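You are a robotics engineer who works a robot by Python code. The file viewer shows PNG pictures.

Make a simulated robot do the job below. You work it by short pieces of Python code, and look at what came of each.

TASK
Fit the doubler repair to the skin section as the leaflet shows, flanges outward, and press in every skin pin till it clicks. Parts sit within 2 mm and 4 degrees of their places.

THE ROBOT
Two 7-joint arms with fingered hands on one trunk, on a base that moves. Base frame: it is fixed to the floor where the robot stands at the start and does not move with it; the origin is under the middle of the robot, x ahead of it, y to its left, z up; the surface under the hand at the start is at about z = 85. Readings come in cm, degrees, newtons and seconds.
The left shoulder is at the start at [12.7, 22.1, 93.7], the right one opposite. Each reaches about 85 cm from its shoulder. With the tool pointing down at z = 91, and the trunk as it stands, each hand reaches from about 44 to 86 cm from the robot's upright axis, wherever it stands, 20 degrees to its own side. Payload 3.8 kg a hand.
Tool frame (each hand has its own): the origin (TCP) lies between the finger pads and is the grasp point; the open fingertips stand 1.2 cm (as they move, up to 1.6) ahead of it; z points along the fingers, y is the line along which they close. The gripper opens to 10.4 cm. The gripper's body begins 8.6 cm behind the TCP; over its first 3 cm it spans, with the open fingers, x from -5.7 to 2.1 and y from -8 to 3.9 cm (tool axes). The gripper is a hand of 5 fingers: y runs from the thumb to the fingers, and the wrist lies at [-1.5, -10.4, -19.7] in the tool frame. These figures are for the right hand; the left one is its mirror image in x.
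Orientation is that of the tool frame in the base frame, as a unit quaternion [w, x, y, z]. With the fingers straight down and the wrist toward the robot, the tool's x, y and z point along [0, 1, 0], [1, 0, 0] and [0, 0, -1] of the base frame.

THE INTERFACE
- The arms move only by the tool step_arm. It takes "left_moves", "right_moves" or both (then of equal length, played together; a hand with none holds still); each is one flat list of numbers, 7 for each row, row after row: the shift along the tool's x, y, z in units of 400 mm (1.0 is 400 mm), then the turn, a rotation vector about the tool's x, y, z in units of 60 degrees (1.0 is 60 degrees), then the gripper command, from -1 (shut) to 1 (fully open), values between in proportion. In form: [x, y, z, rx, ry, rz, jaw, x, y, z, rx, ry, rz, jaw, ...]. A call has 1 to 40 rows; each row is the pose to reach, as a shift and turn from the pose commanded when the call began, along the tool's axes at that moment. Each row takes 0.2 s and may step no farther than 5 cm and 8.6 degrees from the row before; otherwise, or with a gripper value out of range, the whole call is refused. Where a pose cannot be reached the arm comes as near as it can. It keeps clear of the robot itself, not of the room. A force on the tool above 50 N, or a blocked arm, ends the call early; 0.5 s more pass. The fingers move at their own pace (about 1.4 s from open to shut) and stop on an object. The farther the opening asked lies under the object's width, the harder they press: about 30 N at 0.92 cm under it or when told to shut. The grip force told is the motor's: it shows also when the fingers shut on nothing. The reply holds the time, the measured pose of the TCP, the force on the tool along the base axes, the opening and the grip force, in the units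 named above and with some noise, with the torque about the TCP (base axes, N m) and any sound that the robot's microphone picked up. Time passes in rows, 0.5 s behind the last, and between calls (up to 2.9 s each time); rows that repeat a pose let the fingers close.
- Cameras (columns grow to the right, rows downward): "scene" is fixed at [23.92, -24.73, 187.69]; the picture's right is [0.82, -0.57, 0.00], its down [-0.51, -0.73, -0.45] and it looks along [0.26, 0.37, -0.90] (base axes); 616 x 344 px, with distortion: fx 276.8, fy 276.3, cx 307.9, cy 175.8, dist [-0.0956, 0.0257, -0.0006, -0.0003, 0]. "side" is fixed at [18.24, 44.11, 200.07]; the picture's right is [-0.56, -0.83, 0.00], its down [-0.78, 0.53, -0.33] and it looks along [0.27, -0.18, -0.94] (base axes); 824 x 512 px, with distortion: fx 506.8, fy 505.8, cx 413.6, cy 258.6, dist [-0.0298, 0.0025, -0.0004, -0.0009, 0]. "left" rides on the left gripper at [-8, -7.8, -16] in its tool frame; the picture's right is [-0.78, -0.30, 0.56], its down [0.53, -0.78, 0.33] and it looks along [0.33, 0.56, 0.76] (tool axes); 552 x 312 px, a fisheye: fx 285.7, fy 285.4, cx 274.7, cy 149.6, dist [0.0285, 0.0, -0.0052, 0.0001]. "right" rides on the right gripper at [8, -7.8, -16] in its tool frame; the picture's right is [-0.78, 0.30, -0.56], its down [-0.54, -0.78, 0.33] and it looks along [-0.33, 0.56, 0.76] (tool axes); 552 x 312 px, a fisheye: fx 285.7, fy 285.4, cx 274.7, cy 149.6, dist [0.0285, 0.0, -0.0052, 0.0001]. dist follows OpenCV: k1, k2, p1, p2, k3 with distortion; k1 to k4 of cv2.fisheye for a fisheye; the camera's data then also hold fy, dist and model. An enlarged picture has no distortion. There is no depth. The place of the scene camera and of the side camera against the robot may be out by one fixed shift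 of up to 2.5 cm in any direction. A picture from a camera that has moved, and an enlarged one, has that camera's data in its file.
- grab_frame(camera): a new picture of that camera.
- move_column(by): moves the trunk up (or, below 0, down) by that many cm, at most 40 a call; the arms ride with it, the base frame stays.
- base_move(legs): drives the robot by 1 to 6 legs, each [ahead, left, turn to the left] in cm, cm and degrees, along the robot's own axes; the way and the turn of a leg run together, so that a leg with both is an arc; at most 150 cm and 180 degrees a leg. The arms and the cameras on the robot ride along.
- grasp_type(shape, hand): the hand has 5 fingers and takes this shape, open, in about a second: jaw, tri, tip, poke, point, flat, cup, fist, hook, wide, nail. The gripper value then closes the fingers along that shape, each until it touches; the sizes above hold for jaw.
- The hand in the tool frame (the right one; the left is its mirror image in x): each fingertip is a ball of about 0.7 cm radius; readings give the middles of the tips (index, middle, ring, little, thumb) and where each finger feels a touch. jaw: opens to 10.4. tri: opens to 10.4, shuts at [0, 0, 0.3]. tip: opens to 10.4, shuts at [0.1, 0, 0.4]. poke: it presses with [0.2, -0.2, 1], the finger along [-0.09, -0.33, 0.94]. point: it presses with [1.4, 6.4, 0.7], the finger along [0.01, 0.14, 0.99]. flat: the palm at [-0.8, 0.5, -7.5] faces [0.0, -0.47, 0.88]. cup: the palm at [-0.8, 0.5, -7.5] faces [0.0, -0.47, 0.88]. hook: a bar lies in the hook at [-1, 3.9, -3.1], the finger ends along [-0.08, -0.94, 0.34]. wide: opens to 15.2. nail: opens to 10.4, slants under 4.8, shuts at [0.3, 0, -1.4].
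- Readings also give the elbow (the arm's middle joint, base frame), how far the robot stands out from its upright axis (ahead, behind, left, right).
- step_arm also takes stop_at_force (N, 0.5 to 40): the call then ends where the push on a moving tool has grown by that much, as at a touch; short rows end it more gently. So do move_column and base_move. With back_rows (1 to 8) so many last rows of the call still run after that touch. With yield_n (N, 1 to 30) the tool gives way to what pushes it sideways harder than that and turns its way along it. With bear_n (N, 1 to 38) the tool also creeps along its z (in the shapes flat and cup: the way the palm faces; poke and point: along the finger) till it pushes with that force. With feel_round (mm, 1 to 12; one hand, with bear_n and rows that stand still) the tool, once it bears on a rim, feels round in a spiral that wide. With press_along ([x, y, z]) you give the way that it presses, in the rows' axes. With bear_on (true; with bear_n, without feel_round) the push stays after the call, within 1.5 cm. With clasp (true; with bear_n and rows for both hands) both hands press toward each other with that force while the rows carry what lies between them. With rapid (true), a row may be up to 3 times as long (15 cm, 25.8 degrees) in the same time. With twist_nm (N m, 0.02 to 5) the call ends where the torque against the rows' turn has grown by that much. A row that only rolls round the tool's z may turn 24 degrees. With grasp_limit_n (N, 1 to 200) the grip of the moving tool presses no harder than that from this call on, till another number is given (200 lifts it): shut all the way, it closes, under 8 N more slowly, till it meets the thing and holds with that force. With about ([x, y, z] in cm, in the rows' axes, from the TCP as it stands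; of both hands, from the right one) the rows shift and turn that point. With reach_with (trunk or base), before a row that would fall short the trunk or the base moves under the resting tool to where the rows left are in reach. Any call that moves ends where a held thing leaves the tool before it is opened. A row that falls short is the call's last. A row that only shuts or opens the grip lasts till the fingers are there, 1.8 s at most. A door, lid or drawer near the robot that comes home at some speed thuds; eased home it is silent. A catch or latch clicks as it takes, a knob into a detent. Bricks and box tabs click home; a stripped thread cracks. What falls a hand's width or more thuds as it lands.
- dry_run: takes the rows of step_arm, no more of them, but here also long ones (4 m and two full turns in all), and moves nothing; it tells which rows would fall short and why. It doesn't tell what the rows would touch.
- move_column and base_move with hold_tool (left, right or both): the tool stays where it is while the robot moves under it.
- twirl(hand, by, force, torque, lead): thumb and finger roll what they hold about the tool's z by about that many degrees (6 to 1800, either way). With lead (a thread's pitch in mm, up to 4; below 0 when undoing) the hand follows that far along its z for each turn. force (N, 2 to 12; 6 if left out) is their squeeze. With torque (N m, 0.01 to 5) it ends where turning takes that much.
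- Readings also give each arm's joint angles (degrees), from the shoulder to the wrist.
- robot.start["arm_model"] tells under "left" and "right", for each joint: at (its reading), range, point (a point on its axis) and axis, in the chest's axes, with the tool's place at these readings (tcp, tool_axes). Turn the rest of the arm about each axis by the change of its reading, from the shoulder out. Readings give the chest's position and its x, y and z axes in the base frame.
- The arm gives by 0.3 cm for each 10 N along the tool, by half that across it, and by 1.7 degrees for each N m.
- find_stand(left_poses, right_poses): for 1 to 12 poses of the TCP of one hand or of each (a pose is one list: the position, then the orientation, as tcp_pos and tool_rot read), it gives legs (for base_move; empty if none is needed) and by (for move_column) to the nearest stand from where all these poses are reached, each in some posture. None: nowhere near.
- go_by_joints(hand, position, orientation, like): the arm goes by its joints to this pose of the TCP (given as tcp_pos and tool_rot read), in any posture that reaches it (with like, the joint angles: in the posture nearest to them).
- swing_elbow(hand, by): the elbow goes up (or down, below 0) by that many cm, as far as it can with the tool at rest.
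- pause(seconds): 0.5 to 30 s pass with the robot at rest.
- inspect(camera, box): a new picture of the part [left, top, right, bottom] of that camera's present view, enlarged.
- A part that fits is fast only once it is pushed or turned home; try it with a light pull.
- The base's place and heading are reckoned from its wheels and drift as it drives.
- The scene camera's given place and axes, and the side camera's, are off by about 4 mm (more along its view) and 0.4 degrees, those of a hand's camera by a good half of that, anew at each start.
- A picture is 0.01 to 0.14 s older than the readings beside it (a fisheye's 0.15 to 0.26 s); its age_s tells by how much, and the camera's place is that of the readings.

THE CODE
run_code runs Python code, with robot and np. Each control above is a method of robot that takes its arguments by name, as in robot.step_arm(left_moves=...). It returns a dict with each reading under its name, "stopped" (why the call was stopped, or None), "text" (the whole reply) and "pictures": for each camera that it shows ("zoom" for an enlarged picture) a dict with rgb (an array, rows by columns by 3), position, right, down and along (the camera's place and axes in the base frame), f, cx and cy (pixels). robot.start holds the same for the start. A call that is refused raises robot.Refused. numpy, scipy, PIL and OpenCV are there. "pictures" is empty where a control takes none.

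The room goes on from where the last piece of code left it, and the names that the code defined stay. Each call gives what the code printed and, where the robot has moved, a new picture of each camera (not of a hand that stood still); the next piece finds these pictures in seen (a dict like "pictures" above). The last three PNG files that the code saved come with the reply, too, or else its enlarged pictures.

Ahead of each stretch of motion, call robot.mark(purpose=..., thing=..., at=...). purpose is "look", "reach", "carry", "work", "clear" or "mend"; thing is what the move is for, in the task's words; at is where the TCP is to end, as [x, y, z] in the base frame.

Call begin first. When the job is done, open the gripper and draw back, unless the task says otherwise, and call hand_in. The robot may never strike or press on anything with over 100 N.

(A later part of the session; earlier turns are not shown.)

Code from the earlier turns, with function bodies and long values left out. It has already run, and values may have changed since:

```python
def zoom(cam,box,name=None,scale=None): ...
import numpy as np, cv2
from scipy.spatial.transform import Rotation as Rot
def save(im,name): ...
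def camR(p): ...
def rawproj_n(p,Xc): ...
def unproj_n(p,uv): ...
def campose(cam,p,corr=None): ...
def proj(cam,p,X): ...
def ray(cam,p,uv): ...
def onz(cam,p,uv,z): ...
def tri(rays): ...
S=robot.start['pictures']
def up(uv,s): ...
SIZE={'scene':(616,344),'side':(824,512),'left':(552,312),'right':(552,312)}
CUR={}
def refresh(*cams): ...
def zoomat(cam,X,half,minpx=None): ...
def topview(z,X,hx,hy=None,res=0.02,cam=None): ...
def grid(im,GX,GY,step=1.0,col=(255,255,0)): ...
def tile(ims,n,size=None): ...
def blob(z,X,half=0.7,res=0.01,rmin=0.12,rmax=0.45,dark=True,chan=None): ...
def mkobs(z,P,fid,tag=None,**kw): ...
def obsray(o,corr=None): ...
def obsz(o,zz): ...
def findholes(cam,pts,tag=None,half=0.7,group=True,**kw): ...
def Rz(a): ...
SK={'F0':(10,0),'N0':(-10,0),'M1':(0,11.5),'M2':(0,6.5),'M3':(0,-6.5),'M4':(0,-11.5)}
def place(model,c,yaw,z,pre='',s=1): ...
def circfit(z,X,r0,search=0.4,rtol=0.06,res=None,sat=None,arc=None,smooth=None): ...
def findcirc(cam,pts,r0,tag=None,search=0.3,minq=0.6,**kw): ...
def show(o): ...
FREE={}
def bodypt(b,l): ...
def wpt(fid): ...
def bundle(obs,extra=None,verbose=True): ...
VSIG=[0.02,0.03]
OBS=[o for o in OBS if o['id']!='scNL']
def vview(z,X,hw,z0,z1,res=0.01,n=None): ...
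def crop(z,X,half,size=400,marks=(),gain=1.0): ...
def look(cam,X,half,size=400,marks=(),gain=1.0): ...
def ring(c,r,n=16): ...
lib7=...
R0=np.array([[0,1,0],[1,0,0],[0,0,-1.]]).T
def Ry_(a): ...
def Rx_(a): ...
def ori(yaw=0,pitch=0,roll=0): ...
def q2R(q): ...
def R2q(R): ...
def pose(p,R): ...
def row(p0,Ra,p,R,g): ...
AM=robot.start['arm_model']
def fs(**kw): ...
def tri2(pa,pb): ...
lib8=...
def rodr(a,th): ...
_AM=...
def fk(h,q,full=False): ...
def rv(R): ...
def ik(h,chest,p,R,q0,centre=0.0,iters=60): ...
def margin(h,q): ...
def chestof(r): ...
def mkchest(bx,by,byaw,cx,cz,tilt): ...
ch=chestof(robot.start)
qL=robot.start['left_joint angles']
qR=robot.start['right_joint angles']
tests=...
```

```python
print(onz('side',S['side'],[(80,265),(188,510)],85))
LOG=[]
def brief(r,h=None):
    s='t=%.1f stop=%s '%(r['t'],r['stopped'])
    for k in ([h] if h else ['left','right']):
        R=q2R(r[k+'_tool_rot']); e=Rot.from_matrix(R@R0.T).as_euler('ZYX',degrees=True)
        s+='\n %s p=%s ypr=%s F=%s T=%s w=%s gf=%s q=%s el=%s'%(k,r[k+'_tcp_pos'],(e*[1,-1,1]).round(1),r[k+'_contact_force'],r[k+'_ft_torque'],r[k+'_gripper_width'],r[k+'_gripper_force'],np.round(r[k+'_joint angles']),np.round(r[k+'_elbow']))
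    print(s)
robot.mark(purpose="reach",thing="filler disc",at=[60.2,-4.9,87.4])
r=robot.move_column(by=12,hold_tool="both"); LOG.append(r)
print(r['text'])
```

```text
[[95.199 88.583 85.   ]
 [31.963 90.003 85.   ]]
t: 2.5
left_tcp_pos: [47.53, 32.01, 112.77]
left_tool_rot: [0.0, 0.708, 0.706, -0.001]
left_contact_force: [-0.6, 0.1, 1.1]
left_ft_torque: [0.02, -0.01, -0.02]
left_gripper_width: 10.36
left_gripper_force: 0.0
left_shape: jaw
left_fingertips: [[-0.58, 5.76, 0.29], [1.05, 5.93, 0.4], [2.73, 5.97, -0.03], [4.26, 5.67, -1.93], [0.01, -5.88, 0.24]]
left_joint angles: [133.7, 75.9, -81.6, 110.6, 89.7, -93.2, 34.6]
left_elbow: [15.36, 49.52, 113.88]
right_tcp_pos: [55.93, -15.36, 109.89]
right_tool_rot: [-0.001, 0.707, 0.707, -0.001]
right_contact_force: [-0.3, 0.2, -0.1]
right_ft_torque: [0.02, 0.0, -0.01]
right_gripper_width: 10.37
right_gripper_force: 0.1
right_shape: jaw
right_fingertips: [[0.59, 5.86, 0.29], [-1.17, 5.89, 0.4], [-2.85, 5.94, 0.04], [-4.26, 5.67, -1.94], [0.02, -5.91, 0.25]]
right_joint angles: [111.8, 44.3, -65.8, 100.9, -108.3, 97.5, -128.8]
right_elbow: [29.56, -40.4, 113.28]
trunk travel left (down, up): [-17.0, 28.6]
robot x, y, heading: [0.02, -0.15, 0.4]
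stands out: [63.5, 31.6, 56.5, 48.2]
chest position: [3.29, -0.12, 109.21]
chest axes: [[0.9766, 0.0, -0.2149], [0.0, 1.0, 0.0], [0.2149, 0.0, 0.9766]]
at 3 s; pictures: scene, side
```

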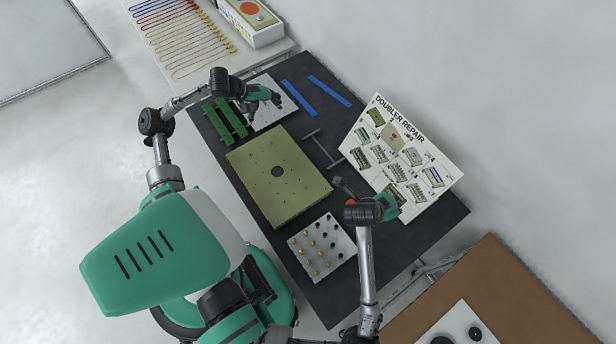

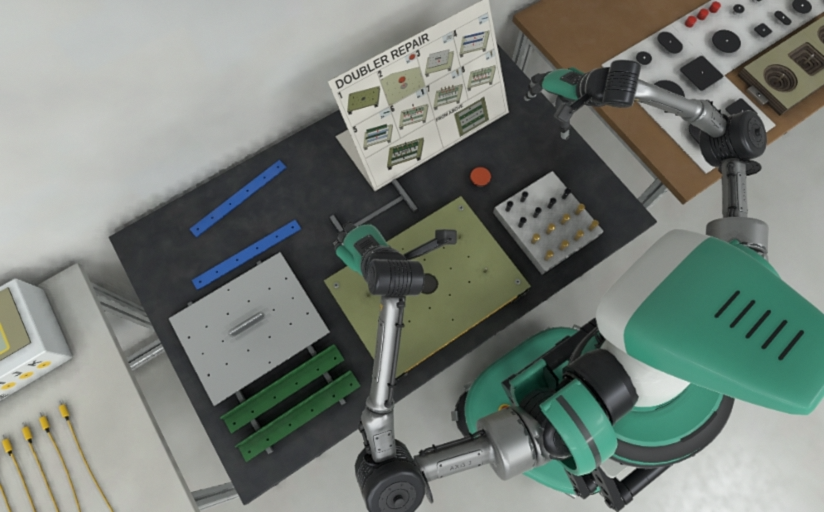

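```python
import itertools,time
qL=r['left_joint angles']; qR=r['right_joint angles']
def wristd(h,c,p,R):
    w=np.array(p)+R@np.array([-1.5 if h=='right' else 1.5,-10.4,-19.7]); wl=c[1].T@(w-c[0]); 
    return np.linalg.norm(wl-[3.95,22.1 if h=='left' else -22.1,0]), wl
sets={'disc':[('right',[60.2,-4.9,87.3],0),('right',[43.9,22.6,91],20)],
 'dbl':[('left',[58.8,61,88],0),('left',[43.9,22.6,92],0)],
 's1B':[('left',[75,53.4,85.4],0),('left',[38.9,22.6,91],0)],
 's1A':[('left',[75,53.4,85.4],0),('left',[48.9,22.6,91],0)],
 's2A':[('left',[89.6,48.2,85.4],9.5),('left',[48.9,22.6,91],0)],
 'g1':[('left',[43.9,61,88],0),('left',[51.1,22.6,92.5],0)],
 'g2':[('left',[37.1,61,88],0)]}
def score(st,items,cx=3.29,cz=109.2,tilt=12.4):
    c=mkchest(*st,cx,cz,tilt); m=99
    for h,p,yaw in items:
        d,wl=wristd(h,c,p,ori(yaw))
        if d>60.3 or d<22: return -1
    for h,p,yaw in items:
        q,err,pts=ik(h,c,p,ori(yaw),qL if h=='left' else qR,centre=20,iters=30)
        if err>0.1: return -1
        m=min(m,margin(h,q).min())
    return m
t0=time.time()
for yaw in [0,-15,-30]:
  for bx in [0,5,10,15]:
    for by in [15,22,30,38]:
        print((bx,by,yaw),' '.join('%s:%3d'%(k,score((bx,by,yaw),v)) for k,v in sets.items()))
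print(time.time()-t0)
```

```text
(0, 15, 0) disc: 25 dbl:  9 s1B:  0 s1A: 18 s2A: -1 g1: 23 g2: 14
(0, 22, 0) disc: 16 dbl: 17 s1B:  8 s1A: 26 s2A: -1 g1: 14 g2:  3
(0, 30, 0) disc:  8 dbl: 27 s1B: 21 s1A: 29 s2A: -1 g1:  6 g2: -1
(0, 38, 0) disc:  5 dbl: 22 s1B: 20 s1A: 22 s2A: -1 g1:  2 g2: -1
(5, 15, 0) disc: 17 dbl:  0 s1B: -1 s1A:  9 s2A: -1 g1: 13 g2:  8
(5, 22, 0) disc:  7 dbl:  9 s1B:  1 s1A: 17 s2A: -1 g1:  6 g2: -1
(5, 30, 0) disc: -1 dbl: 21 s1B: 15 s1A: 27 s2A: -1 g1: -1 g2: -1
(5, 38, 0) disc: -1 dbl: 20 s1B: 17 s1A: 21 s2A: -1 g1: -1 g2: -1
(10, 15, 0) disc: 11 dbl: -1 s1B: -1 s1A:  0 s2A: -1 g1:  4 g2:  0
(10, 22, 0) disc:  0 dbl:  2 s1B: -1 s1A:  8 s2A: -1 g1: -1 g2: -1
(10, 30, 0) disc: -1 dbl: 15 s1B: 10 s1A: 21 s2A: -1 g1: -1 g2: -1
(10, 38, 0) disc: -1 dbl: 13 s1B: 12 s1A: 20 s2A: -1 g1: -1 g2: -1
(15, 15, 0) disc:  5 dbl: -1 s1B: -1 s1A: -1 s2A: -1 g1: -1 g2: -1
(15, 22, 0) disc: -1 dbl: -1 s1B: -1 s1A:  1 s2A:  1 g1: -1 g2: -1
(15, 30, 0) disc: -1 dbl:  6 s1B:  7 s1A: 15 s2A: 15 g1: -1 g2: -1
(15, 38, 0) disc: -1 dbl:  2 s1B:  7 s1A: 17 s2A: 17 g1: -1 g2: -1
(0, 15, -15) disc: 26 dbl: -1 s1B: -1 s1A:  5 s2A: -1 g1: 10 g2: -1
(0, 22, -15) disc: 28 dbl:  4 s1B: -1 s1A: 12 s2A: -1 g1:  9 g2: -1
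(0, 30, -15) disc: 21 dbl: 16 s1B: 10 s1A: 24 s2A: -1 g1: -1 g2: -1
(0, 38, -15) disc:  6 dbl: 23 s1B: 22 s1A: 25 s2A: -1 g1: -1 g2: -1
(5, 15, -15) disc: 27 dbl: -1 s1B: -1 s1A: -1 s2A: -1 g1:  1 g2: -1
(5, 22, -15) disc: 19 dbl: -1 s1B: -1 s1A:  4 s2A: -1 g1:  0 g2: -1
(5, 30, -15) disc: 11 dbl: 10 s1B:  5 s1A: 16 s2A: -1 g1: -1 g2: -1
(5, 38, -15) disc:  7 dbl: 12 s1B: 21 s1A: 23 s2A: -1 g1: -1 g2: -1
(10, 15, -15) disc: 21 dbl: -1 s1B: -1 s1A: -1 s2A: -1 g1: -1 g2: -1
(10, 22, -15) disc: 10 dbl: -1 s1B: -1 s1A: -1 s2A: -1 g1: -1 g2: -1
(10, 30, -15) disc:  1 dbl:  5 s1B:  2 s1A: 10 s2A: 10 g1: -1 g2: -1
(10, 38, -15) disc: -1 dbl:  2 s1B: 18 s1A: 22 s2A: 22 g1: -1 g2: -1
(15, 15, -15) disc: 14 dbl: -1 s1B: -1 s1A: -1 s2A: -1 g1: -1 g2: -1
(15, 22, -15) disc:  2 dbl: -1 s1B: -1 s1A: -1 s2A: -1 g1: -1 g2: -1
(15, 30, -15) disc: -1 dbl: -1 s1B:  1 s1A:  5 s2A:  5 g1: -1 g2: -1
(15, 38, -15) disc: -1 dbl: -1 s1B: 17 s1A: 21 s2A: 21 g1: -1 g2: -1
(0, 15, -30) disc:  9 dbl: -1 s1B: -1 s1A: -1 s2A: -1 g1: -1 g2: -1
(0, 22, -30) disc: 22 dbl: -1 s1B: -1 s1A:  0 s2A: -1 g1: -1 g2: -1
(0, 30, -30) disc: 11 dbl:  4 s1B: -1 s1A: 10 s2A: -1 g1: -1 g2: -1
(0, 38, -30) disc: -1 dbl: 15 s1B: 13 s1A: 19 s2A: -1 g1: -1 g2: -1
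(5, 15, -30) disc: 12 dbl: -1 s1B: -1 s1A: -1 s2A: -1 g1: -1 g2: -1
(5, 22, -30) disc: 25 dbl: -1 s1B: -1 s1A: -1 s2A: -1 g1: -1 g2: -1
(5, 30, -30) disc: 20 dbl: -1 s1B: -1 s1A:  4 s2A:  4 g1: -1 g2: -1
(5, 38, -30) disc:  3 dbl:  5 s1B: 10 s1A: 18 s2A: 18 g1: -1 g2: -1
(10, 15, -30) disc: 13 dbl: -1 s1B: -1 s1A: -1 s2A: -1 g1: -1 g2: -1
(10, 22, -30) disc: 20 dbl: -1 s1B: -1 s1A: -1 s2A: -1 g1: -1 g2: -1
(10, 30, -30) disc: 13 dbl: -1 s1B: -1 s1A: -1 s2A: -1 g1: -1 g2: -1
(10, 38, -30) disc:  9 dbl: -1 s1B:  9 s1A: 13 s2A: 13 g1: -1 g2: -1
(15, 15, -30) disc: 13 dbl: -1 s1B: -1 s1A: -1 s2A: -1 g1: -1 g2: -1
(15, 22, -30) disc: 11 dbl: -1 s1B: -1 s1A: -1 s2A: -1 g1: -1 g2: -1
(15, 30, -30) disc:  3 dbl: -1 s1B: -1 s1A: -1 s2A: -1 g1: -1 g2: -1
(15, 38, -30) disc: -1 dbl: -1 s1B:  9 s1A: 10 s2A: 10 g1: -1 g2: -1
6.898531436920166
at 3 s; pictures: none, as the robot has not moved
```

```python
refresh('scene','side','left','right')
zoom('side',[430,270,730,512],'a.png',1.7)
zoom('scene',[150,190,400,344],'b.png',2.2)
zoom('left',[400,230,552,312],'c.png',2)
```

```text
at 3 s; pictures: a.png, b.png, c.png
```

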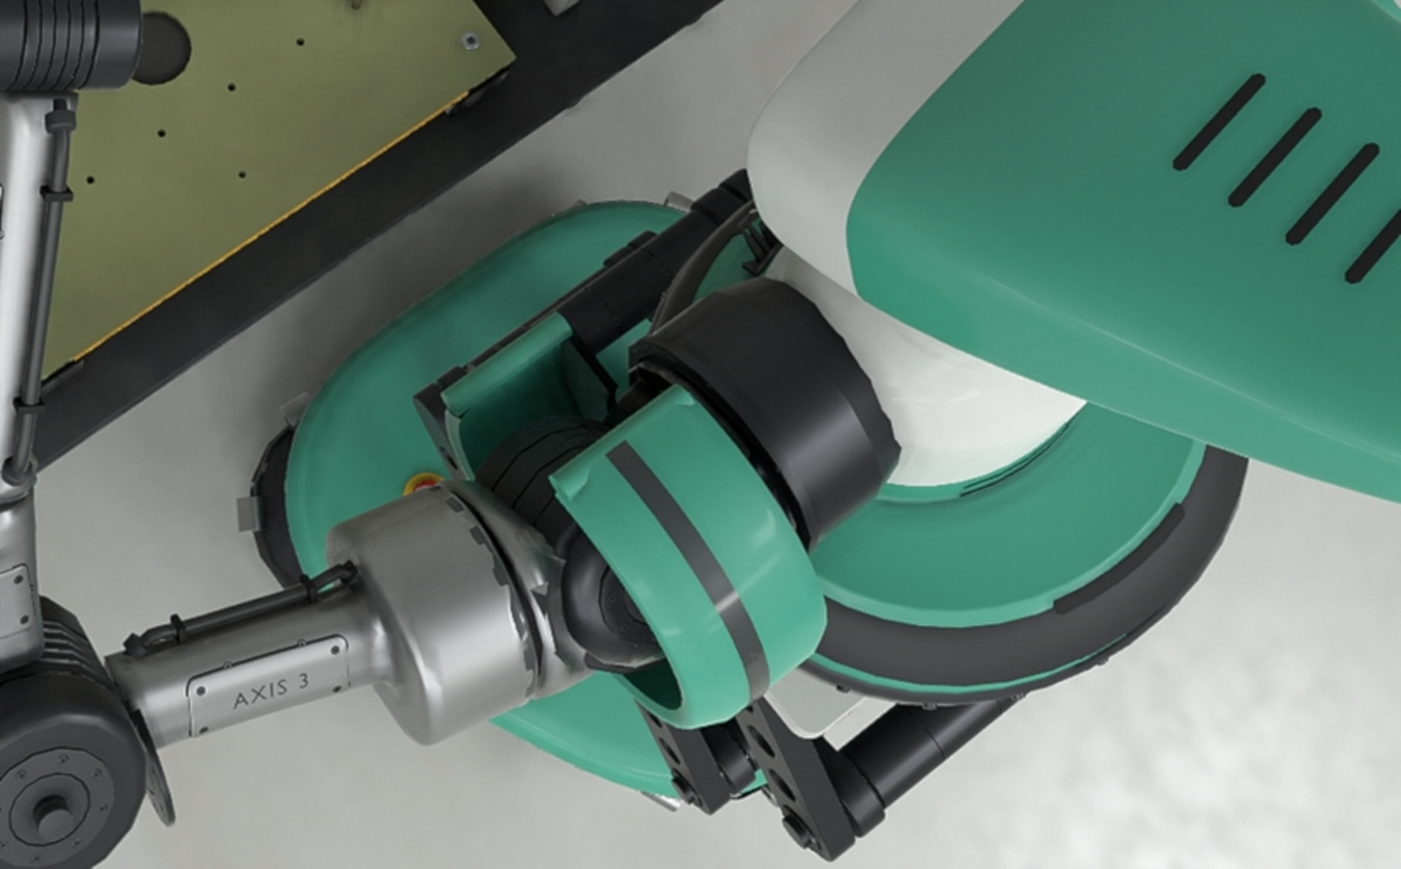

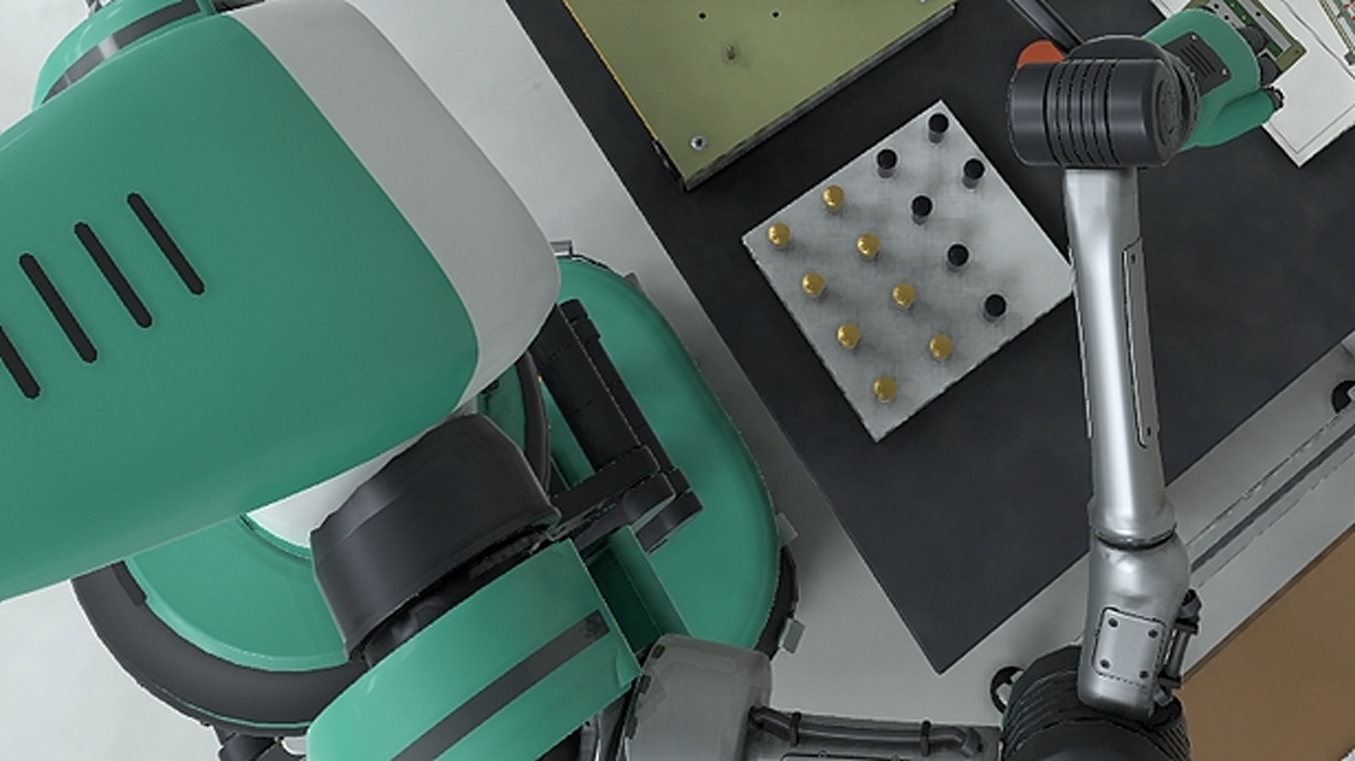

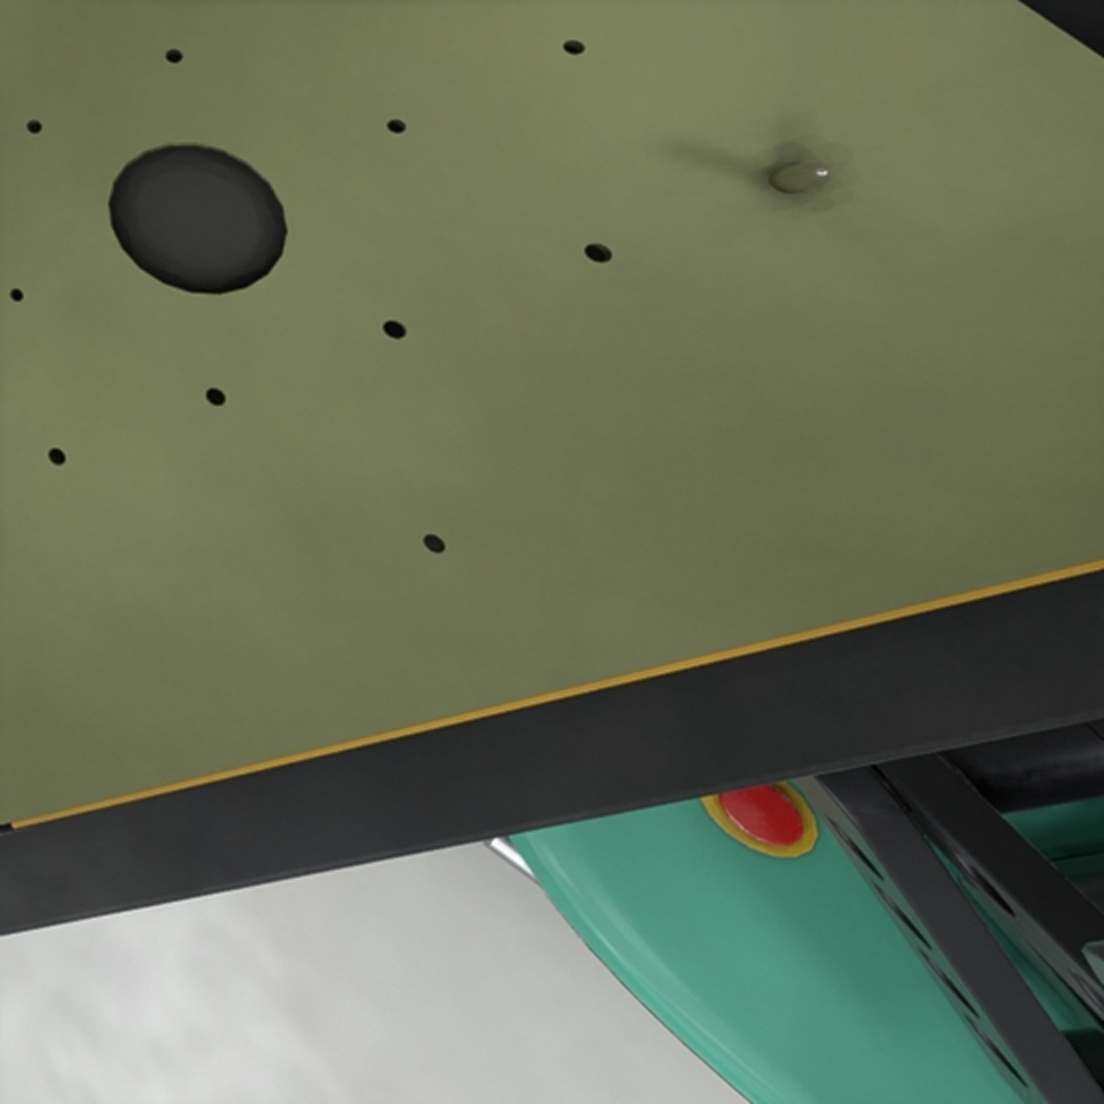

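```python
res=[]
for yaw in [-15,-20,-25,-30,-35,-40]:
  for bx in [0,2,4,6,8]:
    for by in [34,38,42,46,50]:
        s=[score((bx,by,yaw),sets['s2A'])]
        if s[0]<0: continue
        s+=[score((bx,by,yaw),sets[k]) for k in ['dbl','s1B']]
        res.append((min(s),(bx,by,yaw),np.round(s)))
res.sort(key=lambda a:-a[0])
for a in res[:12]: print(a)
print('disc from here',[ (y,round(score((0,0,0),[('right',[43.9,22.6,91],y)]))) for y in (0,15,30,45,60)],[ (y,round(score((0,0,0),[('right',[60.2,-4.9,87.3],y)]))) for y in (0,15,30,45,60)])
pins=[('right',[x,y,91],0) for x in(33.9,48.9) for y in(-4.5,-18)]+[('right',[x,y,94],0) for x,y in[(33.9,22.6),(53.9,22.6),(43.9,34),(38.9,30.7),(48.9,30.7),(38.9,14.5)]]
for bx in [-5,-10,-15]:
    for by in [10,16,22,28]:
        print((bx,by),'pins',round(score((bx,by,0),pins)),'g1',round(score((bx,by,0),sets['g1'])),'g2',round(score((bx,by,0),sets['g2'])),'disc',round(score((bx,by,0),sets['disc'])),'dbl',round(score((bx,by,0),sets['dbl'])))
```

```text
(np.float64(11.253198890302798), (2, 38, -30), array([19., 11., 12.]))
(np.float64(9.894004951324064), (0, 42, -40), array([16., 10., 14.]))
(np.float64(9.24422856709424), (4, 38, -25), array([21.,  9., 15.]))
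(np.float64(9.209057776602492), (6, 34, -20), array([18., 10.,  9.]))
(np.float64(8.514512701171839), (8, 34, -15), array([20.,  9., 11.]))
(np.float64(8.41428033183118), (2, 38, -35), array([17., 10.,  8.]))
(np.float64(7.667009797852302), (6, 38, -20), array([22.,  8., 17.]))
(np.float64(7.289788935816574), (2, 42, -35), array([18.,  7., 17.]))
(np.float64(7.241730742525846), (4, 38, -30), array([18.,  7., 11.]))
(np.float64(6.8628709418225355), (4, 34, -25), array([16., 11.,  7.]))
(np.float64(6.475139971902195), (8, 38, -15), array([23.,  6., 20.]))
(np.float64(6.444563651850103), (6, 42, -20), array([23.,  6., 22.]))
disc from here [(0, 7), (15, 13), (30, 18), (45, 22), (60, 24)] [(0, 43), (15, 46), (30, 27), (45, 3), (60, -1)]
(-5, 10) pins -1 g1 32 g2 30 disc 34 dbl 16
(-5, 16) pins -1 g1 32 g2 20 disc 33 dbl 20
(-5, 22) pins -1 g1 24 g2 12 disc 26 dbl 26
(-5, 28) pins -1 g1 18 g2 5 disc 20 dbl 30
(-10, 10) pins 1 g1 40 g2 39 disc 32 dbl 26
(-10, 16) pins 3 g1 38 g2 29 disc 35 dbl 30
(-10, 22) pins 4 g1 34 g2 21 disc 27 dbl 33
(-10, 28) pins 3 g1 29 g2 15 disc 17 dbl 32
(-15, 10) pins -1 g1 43 g2 48 disc 29 dbl -1
(-15, 16) pins 11 g1 41 g2 38 disc 24 dbl -1
(-15, 22) pins 11 g1 40 g2 31 disc 16 dbl 36
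(-15, 28) pins 0 g1 30 g2 25 disc 6 dbl 35
at 3 s; pictures: none, as the robot has not moved
```

```python
LAST=r
def tost(st,p,R):
    Rb=Rz(-st[2]); return Rb@(np.array(p,float)-[st[0],st[1],0]),Rb@R
def dry(h,wps,st=None):
    p0=np.array(LAST[h+'_tcp_pos']);Ra=q2R(LAST[h+'_tool_rot']); rows=[]
    for p,R in wps:
        if st is not None: p,R=tost(st,p,R)
        rows+=row(p0,Ra,p,R,0)
    d=robot.dry_run(**{h+'_moves':rows}); return d
d=dry('right',[([60.2,-4.9,95],ori(15)),([60.2,-4.9,87.3],ori(15)),([58,0,97],ori(20)),([43.9,22.6,97],ori(40)),([43.9,22.6,90.9],ori(40))]); print(d['text']); print(d.keys())
for st in [(2,38,-30),(4,38,-25),(6,36,-20),(0,42,-40)]:
    print(st)
    d=dry('left',[([58.8,61,96],ori(0)),([58.8,61,88.2],ori(0)),([58.8,61,97],ori(0)),([43.9,22.6,97],ori(0)),([43.9,22.6,91.7],ori(0)),([43.9,22.6,97],ori(0)),([75,53.4,95],ori(0)),([75,53.4,85.4],ori(0)),([75,53.4,97],ori(0)),([38.9,22.6,97],ori(0)),([38.9,22.6,90.7],ori(0)),([38.9,22.6,97],ori(0)),([89.6,48.2,95],ori(9.5)),([89.6,48.2,85.4],ori(9.5)),([89.6,48.2,95],ori(9.5)),([48.9,22.6,97],ori(0)),([48.9,22.6,90.7],ori(0))],st); print(d['text'])
```

```text
every row is in reach
right fingertips at the last pose, as now bent (base frame): [[47.9, 26.8, 90.7], [49.1, 25.6, 90.6], [50.2, 24.3, 91.0], [51.0, 23.0, 92.9], [39.3, 18.8, 90.7]]
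dict_keys(['stopped', 'text', 'every row is in reach', 'right fingertips at the last pose, as now bent (base frame)', 'pictures'])
(2, 38, -30)
every row is in reach
left fingertips at the last pose, as now bent (base frame): [[53.8, 12.6, 90.7], [53.0, 14.1, 90.6], [52.3, 15.7, 91.0], [51.2, 16.8, 92.9], [43.4, 7.3, 90.7]]
(4, 38, -25)
every row is in reach
left fingertips at the last pose, as now bent (base frame): [[52.9, 7.0, 90.7], [52.3, 8.6, 90.6], [51.6, 10.2, 91.0], [50.7, 11.4, 92.9], [42.0, 2.6, 90.7]]
(6, 36, -20)
every row is in reach
left fingertips at the last pose, as now bent (base frame): [[50.7, 3.6, 90.6], [50.2, 5.2, 90.5], [49.7, 6.9, 90.9], [48.9, 8.2, 92.8], [39.5, 0.1, 90.7]]
(0, 42, -40)
every row is in reach
left fingertips at the last pose, as now bent (base frame): [[54.9, 20.0, 90.7], [53.9, 21.3, 90.6], [52.8, 22.7, 91.0], [51.6, 23.6, 92.9], [45.6, 12.9, 90.7]]
at 3 s; pictures: scene, side
```

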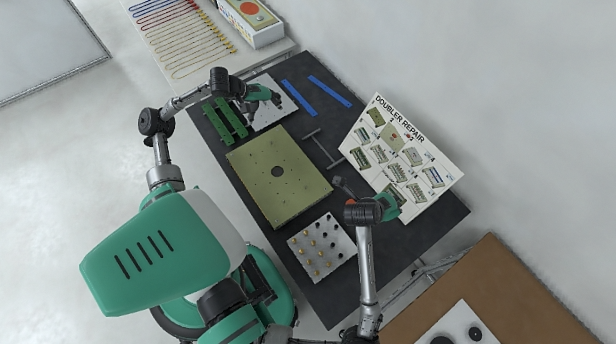

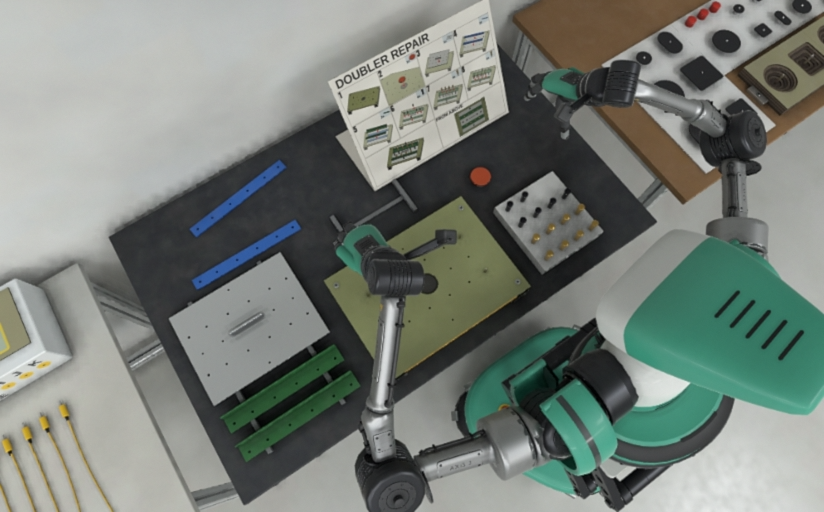

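```python
lib9=r'''
from scipy.spatial.transform import Slerp
def G(w): return float(np.clip(w/10.4*2-1,-1,1))
def meas(r,h): return np.array(r[h+'_tcp_pos']),q2R(r[h+'_tool_rot'])
def plan(start,wps,vmax=4.0,wmax=7.0,blend=4.0,nmin=3,n=None):
    """start,(wps): (p,R,g). smooth path, corners rounded, eased at both ends"""
    K=[start]+list(wps); P=np.array([k[0] for k in K],float); Rr=Rot.from_matrix(np.array([k[1] for k in K])); Gs=np.array([k[2] for k in K],float)
    seg=np.array([max(np.linalg.norm(P[i+1]-P[i]),np.degrees((Rr[i].inv()*Rr[i+1]).magnitude())*vmax/wmax,1e-3) for i in range(len(K)-1)])
    s=np.r_[0,np.cumsum(seg)]; L=s[-1]; sl=Slerp(s,Rr)
    def at(u):
        u=np.clip(u,0,L); w=min(blend,u*0.8,(L-u)*0.8)
        us=u+w*np.linspace(-1,1,9); us=np.clip(us,0,L)
        p=np.array([np.interp(us,s,P[:,j]).mean() for j in range(3)])
        return p,sl(us).mean().as_matrix(),float(np.interp(u,s,Gs))
    def prof(N):
        t=(np.arange(N)+0.5)/N; ramp=min(0.5,2.5/N); v=np.clip(np.minimum(t/ramp,(1-t)/ramp),0,1); v=np.sin(v*np.pi/2)**1.5
        return np.cumsum(v)/v.sum()*L, v.max()/v.sum()*L
    N=n or nmin
    while n is None and prof(N)[1]>vmax: N+=1
    out=[at(u) for u in prof(N)[0]]; out[-1]=(P[-1],Rr[-1].as_matrix(),Gs[-1])
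    return out
def send(paths,hold=0,**kw):
    """paths: dict hand -> list of (p,R,g) in the reported base frame"""
    global LAST
    N=max(len(v) for v in paths.values())+hold; a={}
    for h,v in paths.items():
        v=list(v)+[v[-1]]*(N-len(v)); rows=[]
        for p,R,g in v: rows+=row(CMD[h][0],CMD[h][1],p,R,g)
        a[h+'_moves']=[float(x) for x in rows]
    r=robot.step_arm(**a,**kw); LAST=r; LOG.append(r)
    for h,v in paths.items():
        if r['stopped'] or 'bear_n' in kw or 'yield_n' in kw:
            CMD[h]=(meas(r,h)[0],v[-1][1] if np.degrees(np.linalg.norm(rv(v[-1][1].T@meas(r,h)[1])))<1.0 else meas(r,h)[1],v[-1][2])
        else: CMD[h]=(np.array(v[-1][0],float),v[-1][1],v[-1][2])
    for c,p in r['pictures'].items():
        if c in SIZE: CUR[c]=p
    return r
def move(h,wps,hold=0,vmax=4.0,blend=4.0,nmin=3,**kw):
    return send({h:plan(CMD[h],wps,vmax=vmax,blend=blend,nmin=nmin)},hold,**kw)
def tips(r,h):
    p,R=meas(r,h); return np.array(r[h+'_fingertips'])@R.T+p
def extra_text(r):
    keep=[l for l in r['text'].split('\n') if not any(l.startswith(k) for k in ('t:','left_tcp','right_tcp','left_tool','right_tool','left_contact_force:','right_contact_force:','left_ft_torque:','right_ft_torque:','left_gripper','right_gripper','left_shape','right_shape','left_fingertips','right_fingertips','left_joint','right_joint','left_elbow','right_elbow','trunk travel','robot x','stands out','chest'))]
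    return ' | '.join(keep)
def rep(r,h):
    brief(r,h); print('  tips',r[h+'_fingertips'],'cmd-meas',(CMD[h][0]-meas(r,h)[0]).round(2),'chest',r['chest position']); e=extra_text(r)
    if e: print('  >>',e)
'''
open('lib9.py','w').write(lib9); exec(lib9)
CMD={'left':(np.array([47.7,32.06,113.0]),ori(0),1.0),'right':(np.array([55.88,-15.34,109.9]),ori(0),1.0)}
for h in ['left','right']:
    R=camR(CUR[h]); p,Rt=meas(LAST,h); print(h,CUR[h]['position'],(CUR[h]['position']-p)@Rt, (S[h]['position']-meas(robot.start,h)[0])@meas(robot.start,h)[1])
robot.mark(purpose="reach",thing="filler disc",at=[60.2,-4.9,87.4])
r=robot.grasp_type(shape='tri',hand='right'); rep(r,'right')
r=move('right',[([60.24,-4.88,92.5],ori(30),G(6.8))],hold=1); rep(r,'right')
```

```text
left [ 39.94  24.19 128.88] [ -7.864  -7.591 -16.088] [ -7.892  -7.778 -16.06 ]
right [ 48.2   -7.49 125.62] [  7.87   -7.774 -15.708] [  7.97   -7.875 -15.858]
t=3.4 stop=None 
 right p=[55.91, -15.31, 109.88] ypr=[ 0.  -0.2  0. ] F=[-0.1, 0.4, 0.5] T=[-0.02, 0.03, 0.01] w=10.2 gf=0.0 q=[ 112.   44.  -66.  101. -108.   98. -129.] el=[ 30. -40. 114.]
  tips [[0.95, 5.85, 0.31], [-0.83, 5.89, 0.42], [-2.54, -0.73, -5.17], [-3.67, -0.92, -5.7], [0.02, -5.91, 0.25]] cmd-meas [-0.03 -0.03  0.02] chest [3.26, -0.12, 109.21]
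t=5.7 stop=None 
 right p=[60.27, -5.08, 92.51] ypr=[29.8 -0.3  0.1] F=[0.0, -0.3, -0.6] T=[0.04, 0.02, -0.02] w=6.6 gf=0.1 q=[  94.   36.  -73.   95. -113.   70. -151.] el=[ 32. -37. 106.]
  tips [[0.85, 3.87, 0.37], [-0.87, 3.95, 0.41], [-2.45, -0.67, -5.69], [-3.65, -0.84, -6.2], [-0.02, -3.9, 0.32]] cmd-meas [-0.03  0.2  -0.01] chest [3.27, -0.12, 109.21]
  >> right joints allow a turn about the tool's z of: [140.0, -10.0]
at 6 s; pictures: scene, right, side
```

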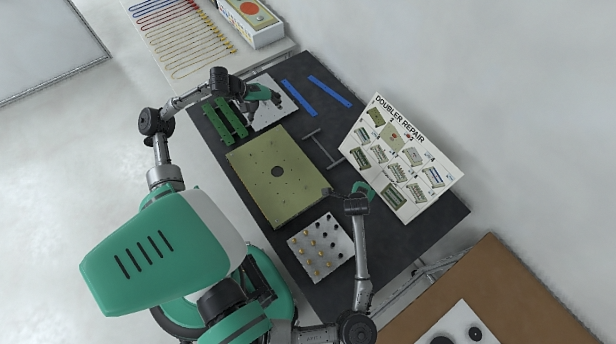

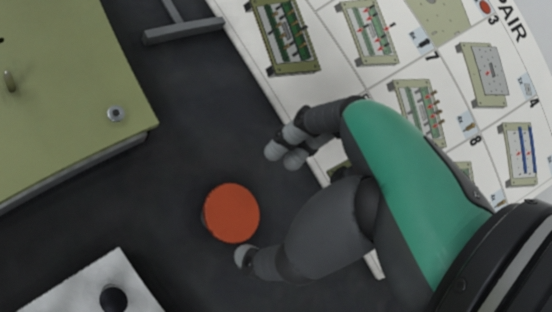

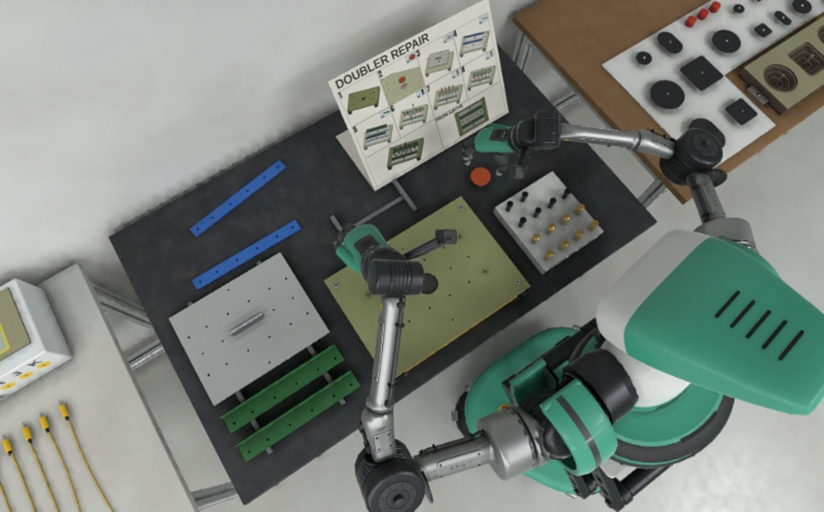

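```python
for i in range(3):
    g=robot.grab_frame(camera='right'); print(g['text'],g['pictures']['right']['position'],g['pictures']['right']['along'])
refresh('scene','side','left','right')
def holer(k):
    k=k.split('_')[-1]
    if k in('A0','A5','B0','B5','0','5'): return 0.295
    if k in '1234': return 0.268
    if k[0] in 'AB': return 0.254
    return 0.214
new=[];ims=[]
o,i=findholes('right',{k:wpt(k) for k in list(SK)+['scFR']},'t1',half=0.55); new+=o; ims+=i; show(o)
o,i=findcirc('right',{k:wpt(k) for k in ['p00','p01']},0.785,'t1',search=0.3); new+=o; ims+=i; show(o)
o,i=findcirc('right',{'disc':wpt('disc')},2.5,'t1',search=0.3,minq=0.4); new+=o; ims+=i; show(o)
print([ (q['id'],(q['P']-wpt(q['id'])).round(2)) for q in new])
o,i=findholes('left',{k:wpt(k) for k in list(SK)+['scFR','scFL','s1_5','s2_5','s2_4','g1_5']},'t1',half=0.55); print([ (q['id'],(q['P']-wpt(q['id'])).round(2)) for q in o]); newL=o
save(tile(ims,8,140),'a.png')
T=tips(LAST,'right')
save(tile([look(c,T[[0,1,4]].mean(0),6,600,marks=[T[[0,1,4]]]) for c in ['right','side','left','scene']],2),'b.png')
```

```text
taken [ 49.44  -2.02 108.38] [ 0.644 -0.013 -0.765]
taken [ 49.44  -2.02 108.38] [ 0.644 -0.013 -0.765]
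taken [ 49.44  -2.02 108.38] [ 0.644 -0.013 -0.765]
[('scFR', [54.8, 5.29, 90.22], 0.257)]
[('p00', [48.81, -4.51, 91.36], 0.791)]
[('disc', [60.15, -4.91, 86.93], 2.525)]
[('scFR', array([-0.06, -0.06,  0.  ])), ('p00', array([-0.06, -0.06,  0.  ])), ('disc', array([-0.1 , -0.03,  0.  ]))]
[('F0', array([-0.07, -0.06,  0.  ])), ('N0', array([-0.07, -0.03,  0.  ])), ('M1', array([-0.06, -0.04,  0.  ])), ('M2', array([-0.07, -0.05,  0.  ])), ('M3', array([-0.09, -0.05,  0.  ])), ('M4', array([-0.1 , -0.05,  0.  ])), ('A1', array([-0.06, -0.05,  0.  ])), ('B1', array([-0.07, -0.04,  0.  ])), ('A2', array([-0.07, -0.05,  0.  ])), ('B2', array([-0.07, -0.04,  0.  ])), ('A3', array([-0.08, -0.05,  0.  ])), ('B3', array([-0.08, -0.04,  0.  ])), ('A4', array([-0.08, -0.06,  0.  ])), ('B4', array([-0.09, -0.04,  0.  ])), ('scFR', array([-0.08, -0.07,  0.  ])), ('scFL', array([-0.05, -0.04,  0.  ])), ('s1_5', array([-0.01, -0.07,  0.  ])), ('s2_5', array([ 0.03, -0.09,  0.  ])), ('s2_4', array([ 0.04, -0.08,  0.  ])), ('g1_5', array([-0.04, -0.06,  0.  ]))]
at 6 s; pictures: a.png, b.png
```

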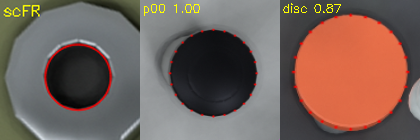

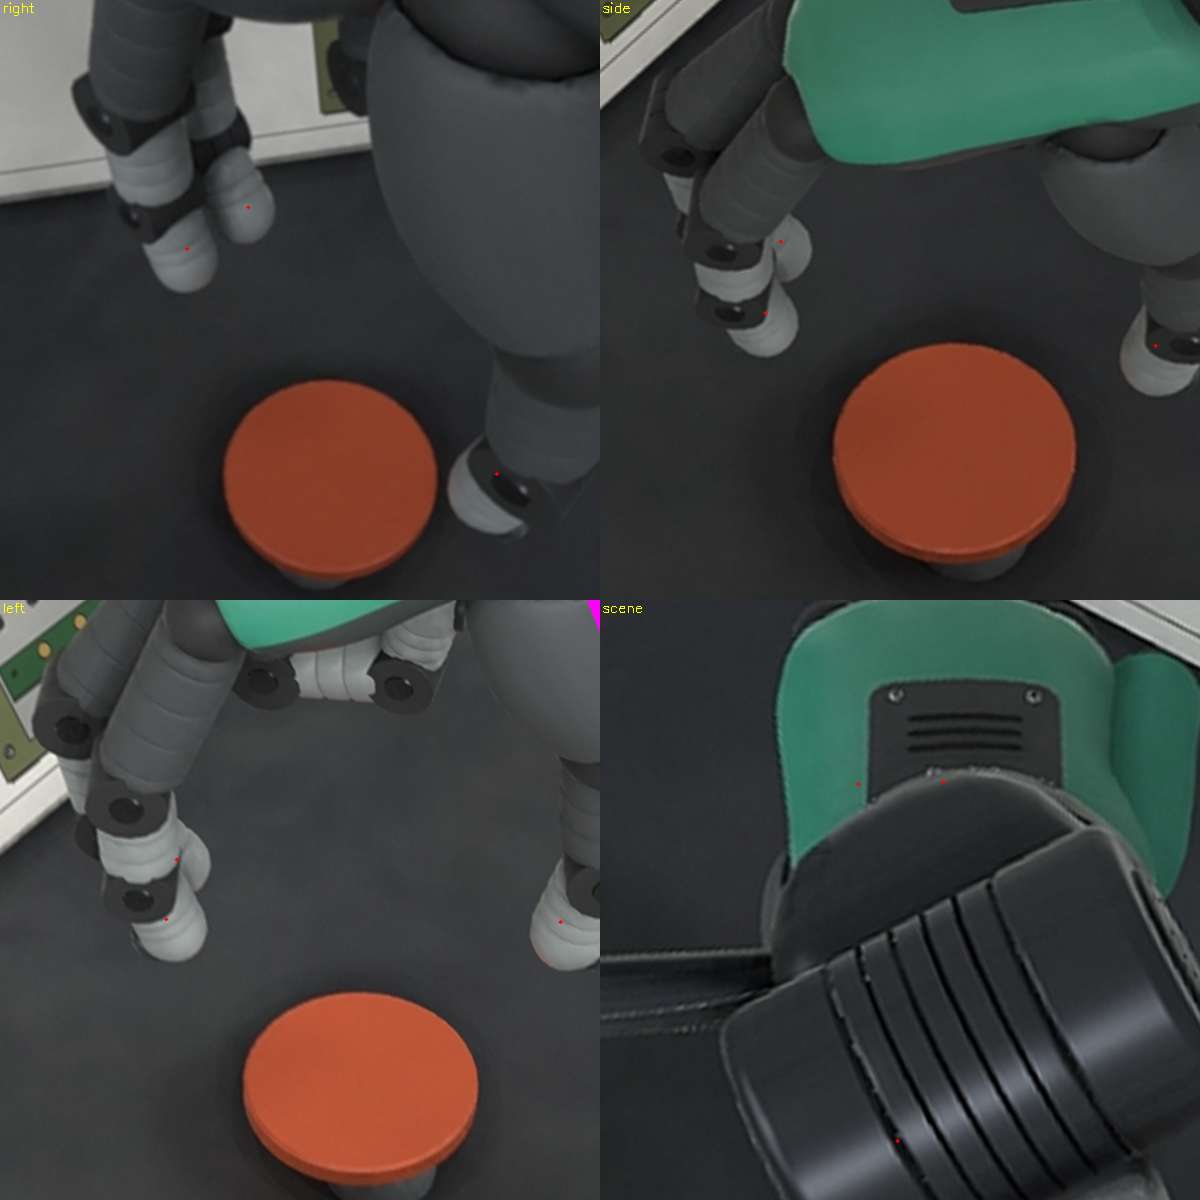

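```python
for o in newL:
    o['sig']=0.012
OBS+=new+newL
VSIG[:]=[0.06,0.04]
E=bundle(OBS)
lib10=r'''
def rayframe(cam,z,X):
    t,R=campose(cam,z); d=np.array(X)-t; D=np.linalg.norm(d); d=d/D; up=np.array([0,0,1.]) if abs(d[2])<0.995 else np.array([1.,0,0])
    u=np.cross(d,up); u/=np.linalg.norm(u); v=np.cross(d,u); return t,d,u,v
def ballfit(cam,X,r0=0.62,search=0.45,arc=(180,100),rtol=0.15,z=None):
    """fit the lower outline of a ball; arc direction 180 = picture down"""
    global topview
    z=z or zoomat(cam,X,1.6,minpx=min(SIZE[cam])/6.2); t,d,u,v=rayframe(cam,z,X); X=np.array(X,float)
    old=topview
    def tv(z_,X_,hx,hy=None,res=0.02,cam_=None):
        n=int(round(2*hx/res)); g=hx-(np.arange(n)+.5)*res; GX,GY=np.meshgrid(g,g,indexing='ij')
        P=X-GX.reshape(-1,1)*v-GY.reshape(-1,1)*u
        uv=proj(cam,z,P).astype(np.float32).reshape(n,n,2)
        return cv2.remap(z['rgb'],uv[...,0],uv[...,1],cv2.INTER_CUBIC,borderValue=(255,0,255)),GX,GY
    topview=tv
    try: res,im=circfit(z,np.zeros(3),r0,search,rtol=rtol,arc=arc)
    finally: topview=old
    if res is None: return None,im
    P=X-res[0][0]*v-res[0][1]*u
    return ((t,(P-t)/np.linalg.norm(P-t)),res[1],res[2]),im
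'''
open('lib10.py','w').write(lib10); exec(lib10)
ims=[]
p,R=meas(LAST,'right')
for k in (0,4):
    rs=[]
    for c in ['right','side','left']:
        b,im=ballfit(c,T[k]-[0,0,0.3],r0=0.62 if k==0 else 0.72,arc=(180,90) if k==0 else (140,70)); ims.append(im)
        if b: rs.append(b[0]); print(c,round(b[1],3),round(b[2],2))
    X,e=tri(rs); print(k,X,np.round(e,2),'vs reading',X-T[k],'tool',(X-p)@R)
save(tile(ims,3,300),'a.png')
```

```text
scene [1.334 0.91  0.19 ] [0.173 0.004 0.113] sd [0.142 0.127 0.157] [0.04  0.059 0.09 ]
side [ 0.873 -0.75   0.921] [ 0.042 -0.173 -0.306] sd [0.158 0.134 0.155] [0.045 0.055 0.094]
left [-0.054 -0.027 -0.362] [0.05  0.032 0.259] sd [0.114 0.109 0.156] [0.072 0.056 0.081]
right [-0.038 -0.008  0.404] [-0.006  0.152 -0.103] sd [0.112 0.111 0.157] [0.128 0.126 0.112]
d [58.809 60.993 86.705  0.013] sd [0.149 0.109 0.155 0.103]
g1 [41.607 60.987 86.733  0.018] sd [0.149 0.106 0.154 0.101]
g2 [34.811 60.993 86.718  0.008] sd [0.149 0.107 0.154 0.102]
rack [ 41.341 -11.276  91.351   0.018] sd [0.12  0.105 0.153 0.113]
s1 [74.935 53.375 85.405  0.017] sd [0.142 0.118 0.156 0.102]
s2 [89.529 48.125 85.436  9.554] sd [0.137 0.132 0.158 0.103]
skin [43.827 22.486 89.98   0.028] sd [0.119 0.105 0.151 0.099]
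disc [60.214 -4.951 86.872]
scFL [54.825 39.694 90.205]
scFR [54.834  5.281 90.199]
scNR [32.826  5.276 90.169]
('scene', None) 60 med 0.008 max 0.043 p33 
('side', None) 64 med 0.006 max 0.020 p23 
('left', 't0') 31 med 0.006 max 0.054 disc (array([ 0.025,  0.033, -0.054]), array([ 0.049, -0.002,  0.026]))
('right', 't0') 6 med 0.004 max 0.008 disc (array([-0.003,  0.018,  0.013]), array([-0.001,  0.001, -0.005]))
('right', 't1') 3 med 0.005 max 0.005 p00 (array([-0.002, -0.019,  0.01 ]), array([ 0.   ,  0.007, -0.001]))
('left', 't1') 20 med 0.003 max 0.009 g1_5 (array([-0.033, -0.037,  0.033]), array([-0.046,  0.004, -0.012]))
right 0.679 0.96
side 0.684 0.8
left 0.687 0.84
0 [63.058 -2.38  91.998] [0.   0.04 0.04] vs reading [-0.144  0.038 -0.122] tool [0.954 3.765 0.493]
right 0.765 1.0
side 0.765 1.0
left 0.749 0.97
4 [56.653 -6.922 92.181] [0.03 0.02 0.02] vs reading [-0.243  0.116 -0.031] tool [ 0.202 -4.053  0.352]
at 6 s; pictures: a.png
```

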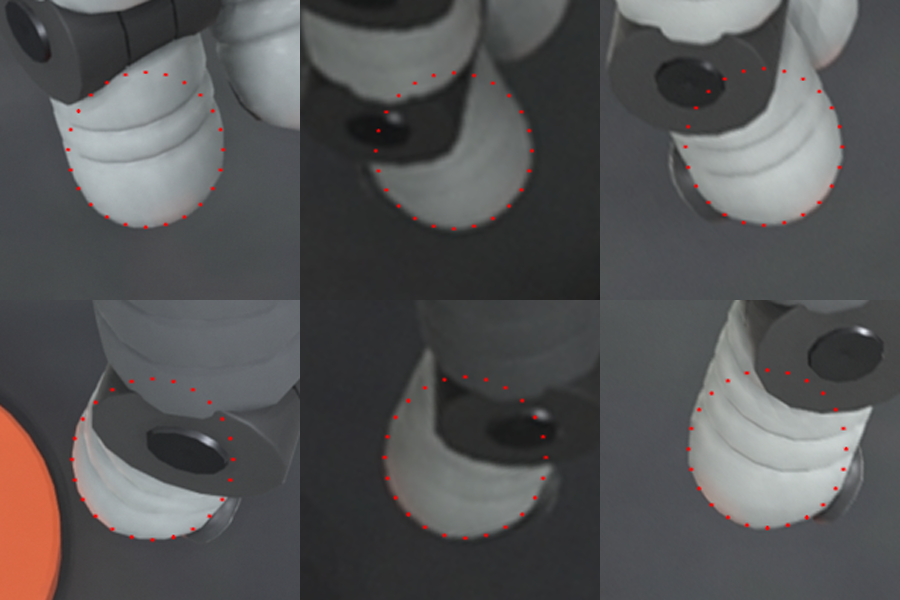

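```python
r=move('right',[([60.29,-4.88,87.66],ori(30),G(6.2))],hold=1,vmax=2.0); rep(r,'right')
refresh('scene','side','left','right')
def tipfit(h,cams,ks=(0,4),arcs=None,guess=(-0.15,-0.1,-0.07)):
    p,R=CMD[h][0],CMD[h][1]; T=np.array(LAST[h+'_fingertips'])@R.T+p; ims=[]; out={}
    for k in ks:
        rs=[]
        for c in cams:
            b,im=ballfit(c,T[k]+guess,r0=0.68 if k<4 else 0.76,search=0.25,rtol=0.03,arc=(arcs or {}).get(k,(180,90) if k<4 else (140,70))); ims.append(im)
            if b and b[2]>0.5: rs.append(b[0])
        if len(rs)>1:
            X,e=tri(rs); print(k,X,np.round(e,2),'vs cmd',(X-T[k]).round(2)); out[k]=X
    return out,ims
out,ims=tipfit('right',['right','side','left'])
save(tile(ims,3,250),'a.png')
save(tile([look(c,FREE['disc'],5.5,600) for c in ['right','left']],2),'b.png')
```

```text
t=7.0 stop=None 
 right p=[60.28, -4.84, 87.65] ypr=[29.7 -0.3  0.1] F=[1.0, -0.5, -0.8] T=[0.0, 0.02, -0.03] w=6.21 gf=0.1 q=[  90.   36.  -76.   95. -117.   65. -150.] el=[ 32. -37. 104.]
  tips [[0.91, 3.74, 0.46], [-0.83, 3.8, 0.4], [-2.59, -0.69, -5.54], [-3.72, -0.81, -6.11], [0.04, -3.74, 0.33]] cmd-meas [ 0.01 -0.04  0.01] chest [3.27, -0.12, 109.21]
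  >> right joints allow a turn about the tool's z of: [140.0, -10.0]
0 [62.911 -2.235 87.389] [0.09 0.06 0.06] vs cmd [-0.16 -0.01  0.19]
4 [56.792 -6.699 87.458] [0.1  0.06 0.05] vs cmd [-0.24  0.02  0.13]
at 7 s; pictures: scene, right, side, a.png, b.png
```

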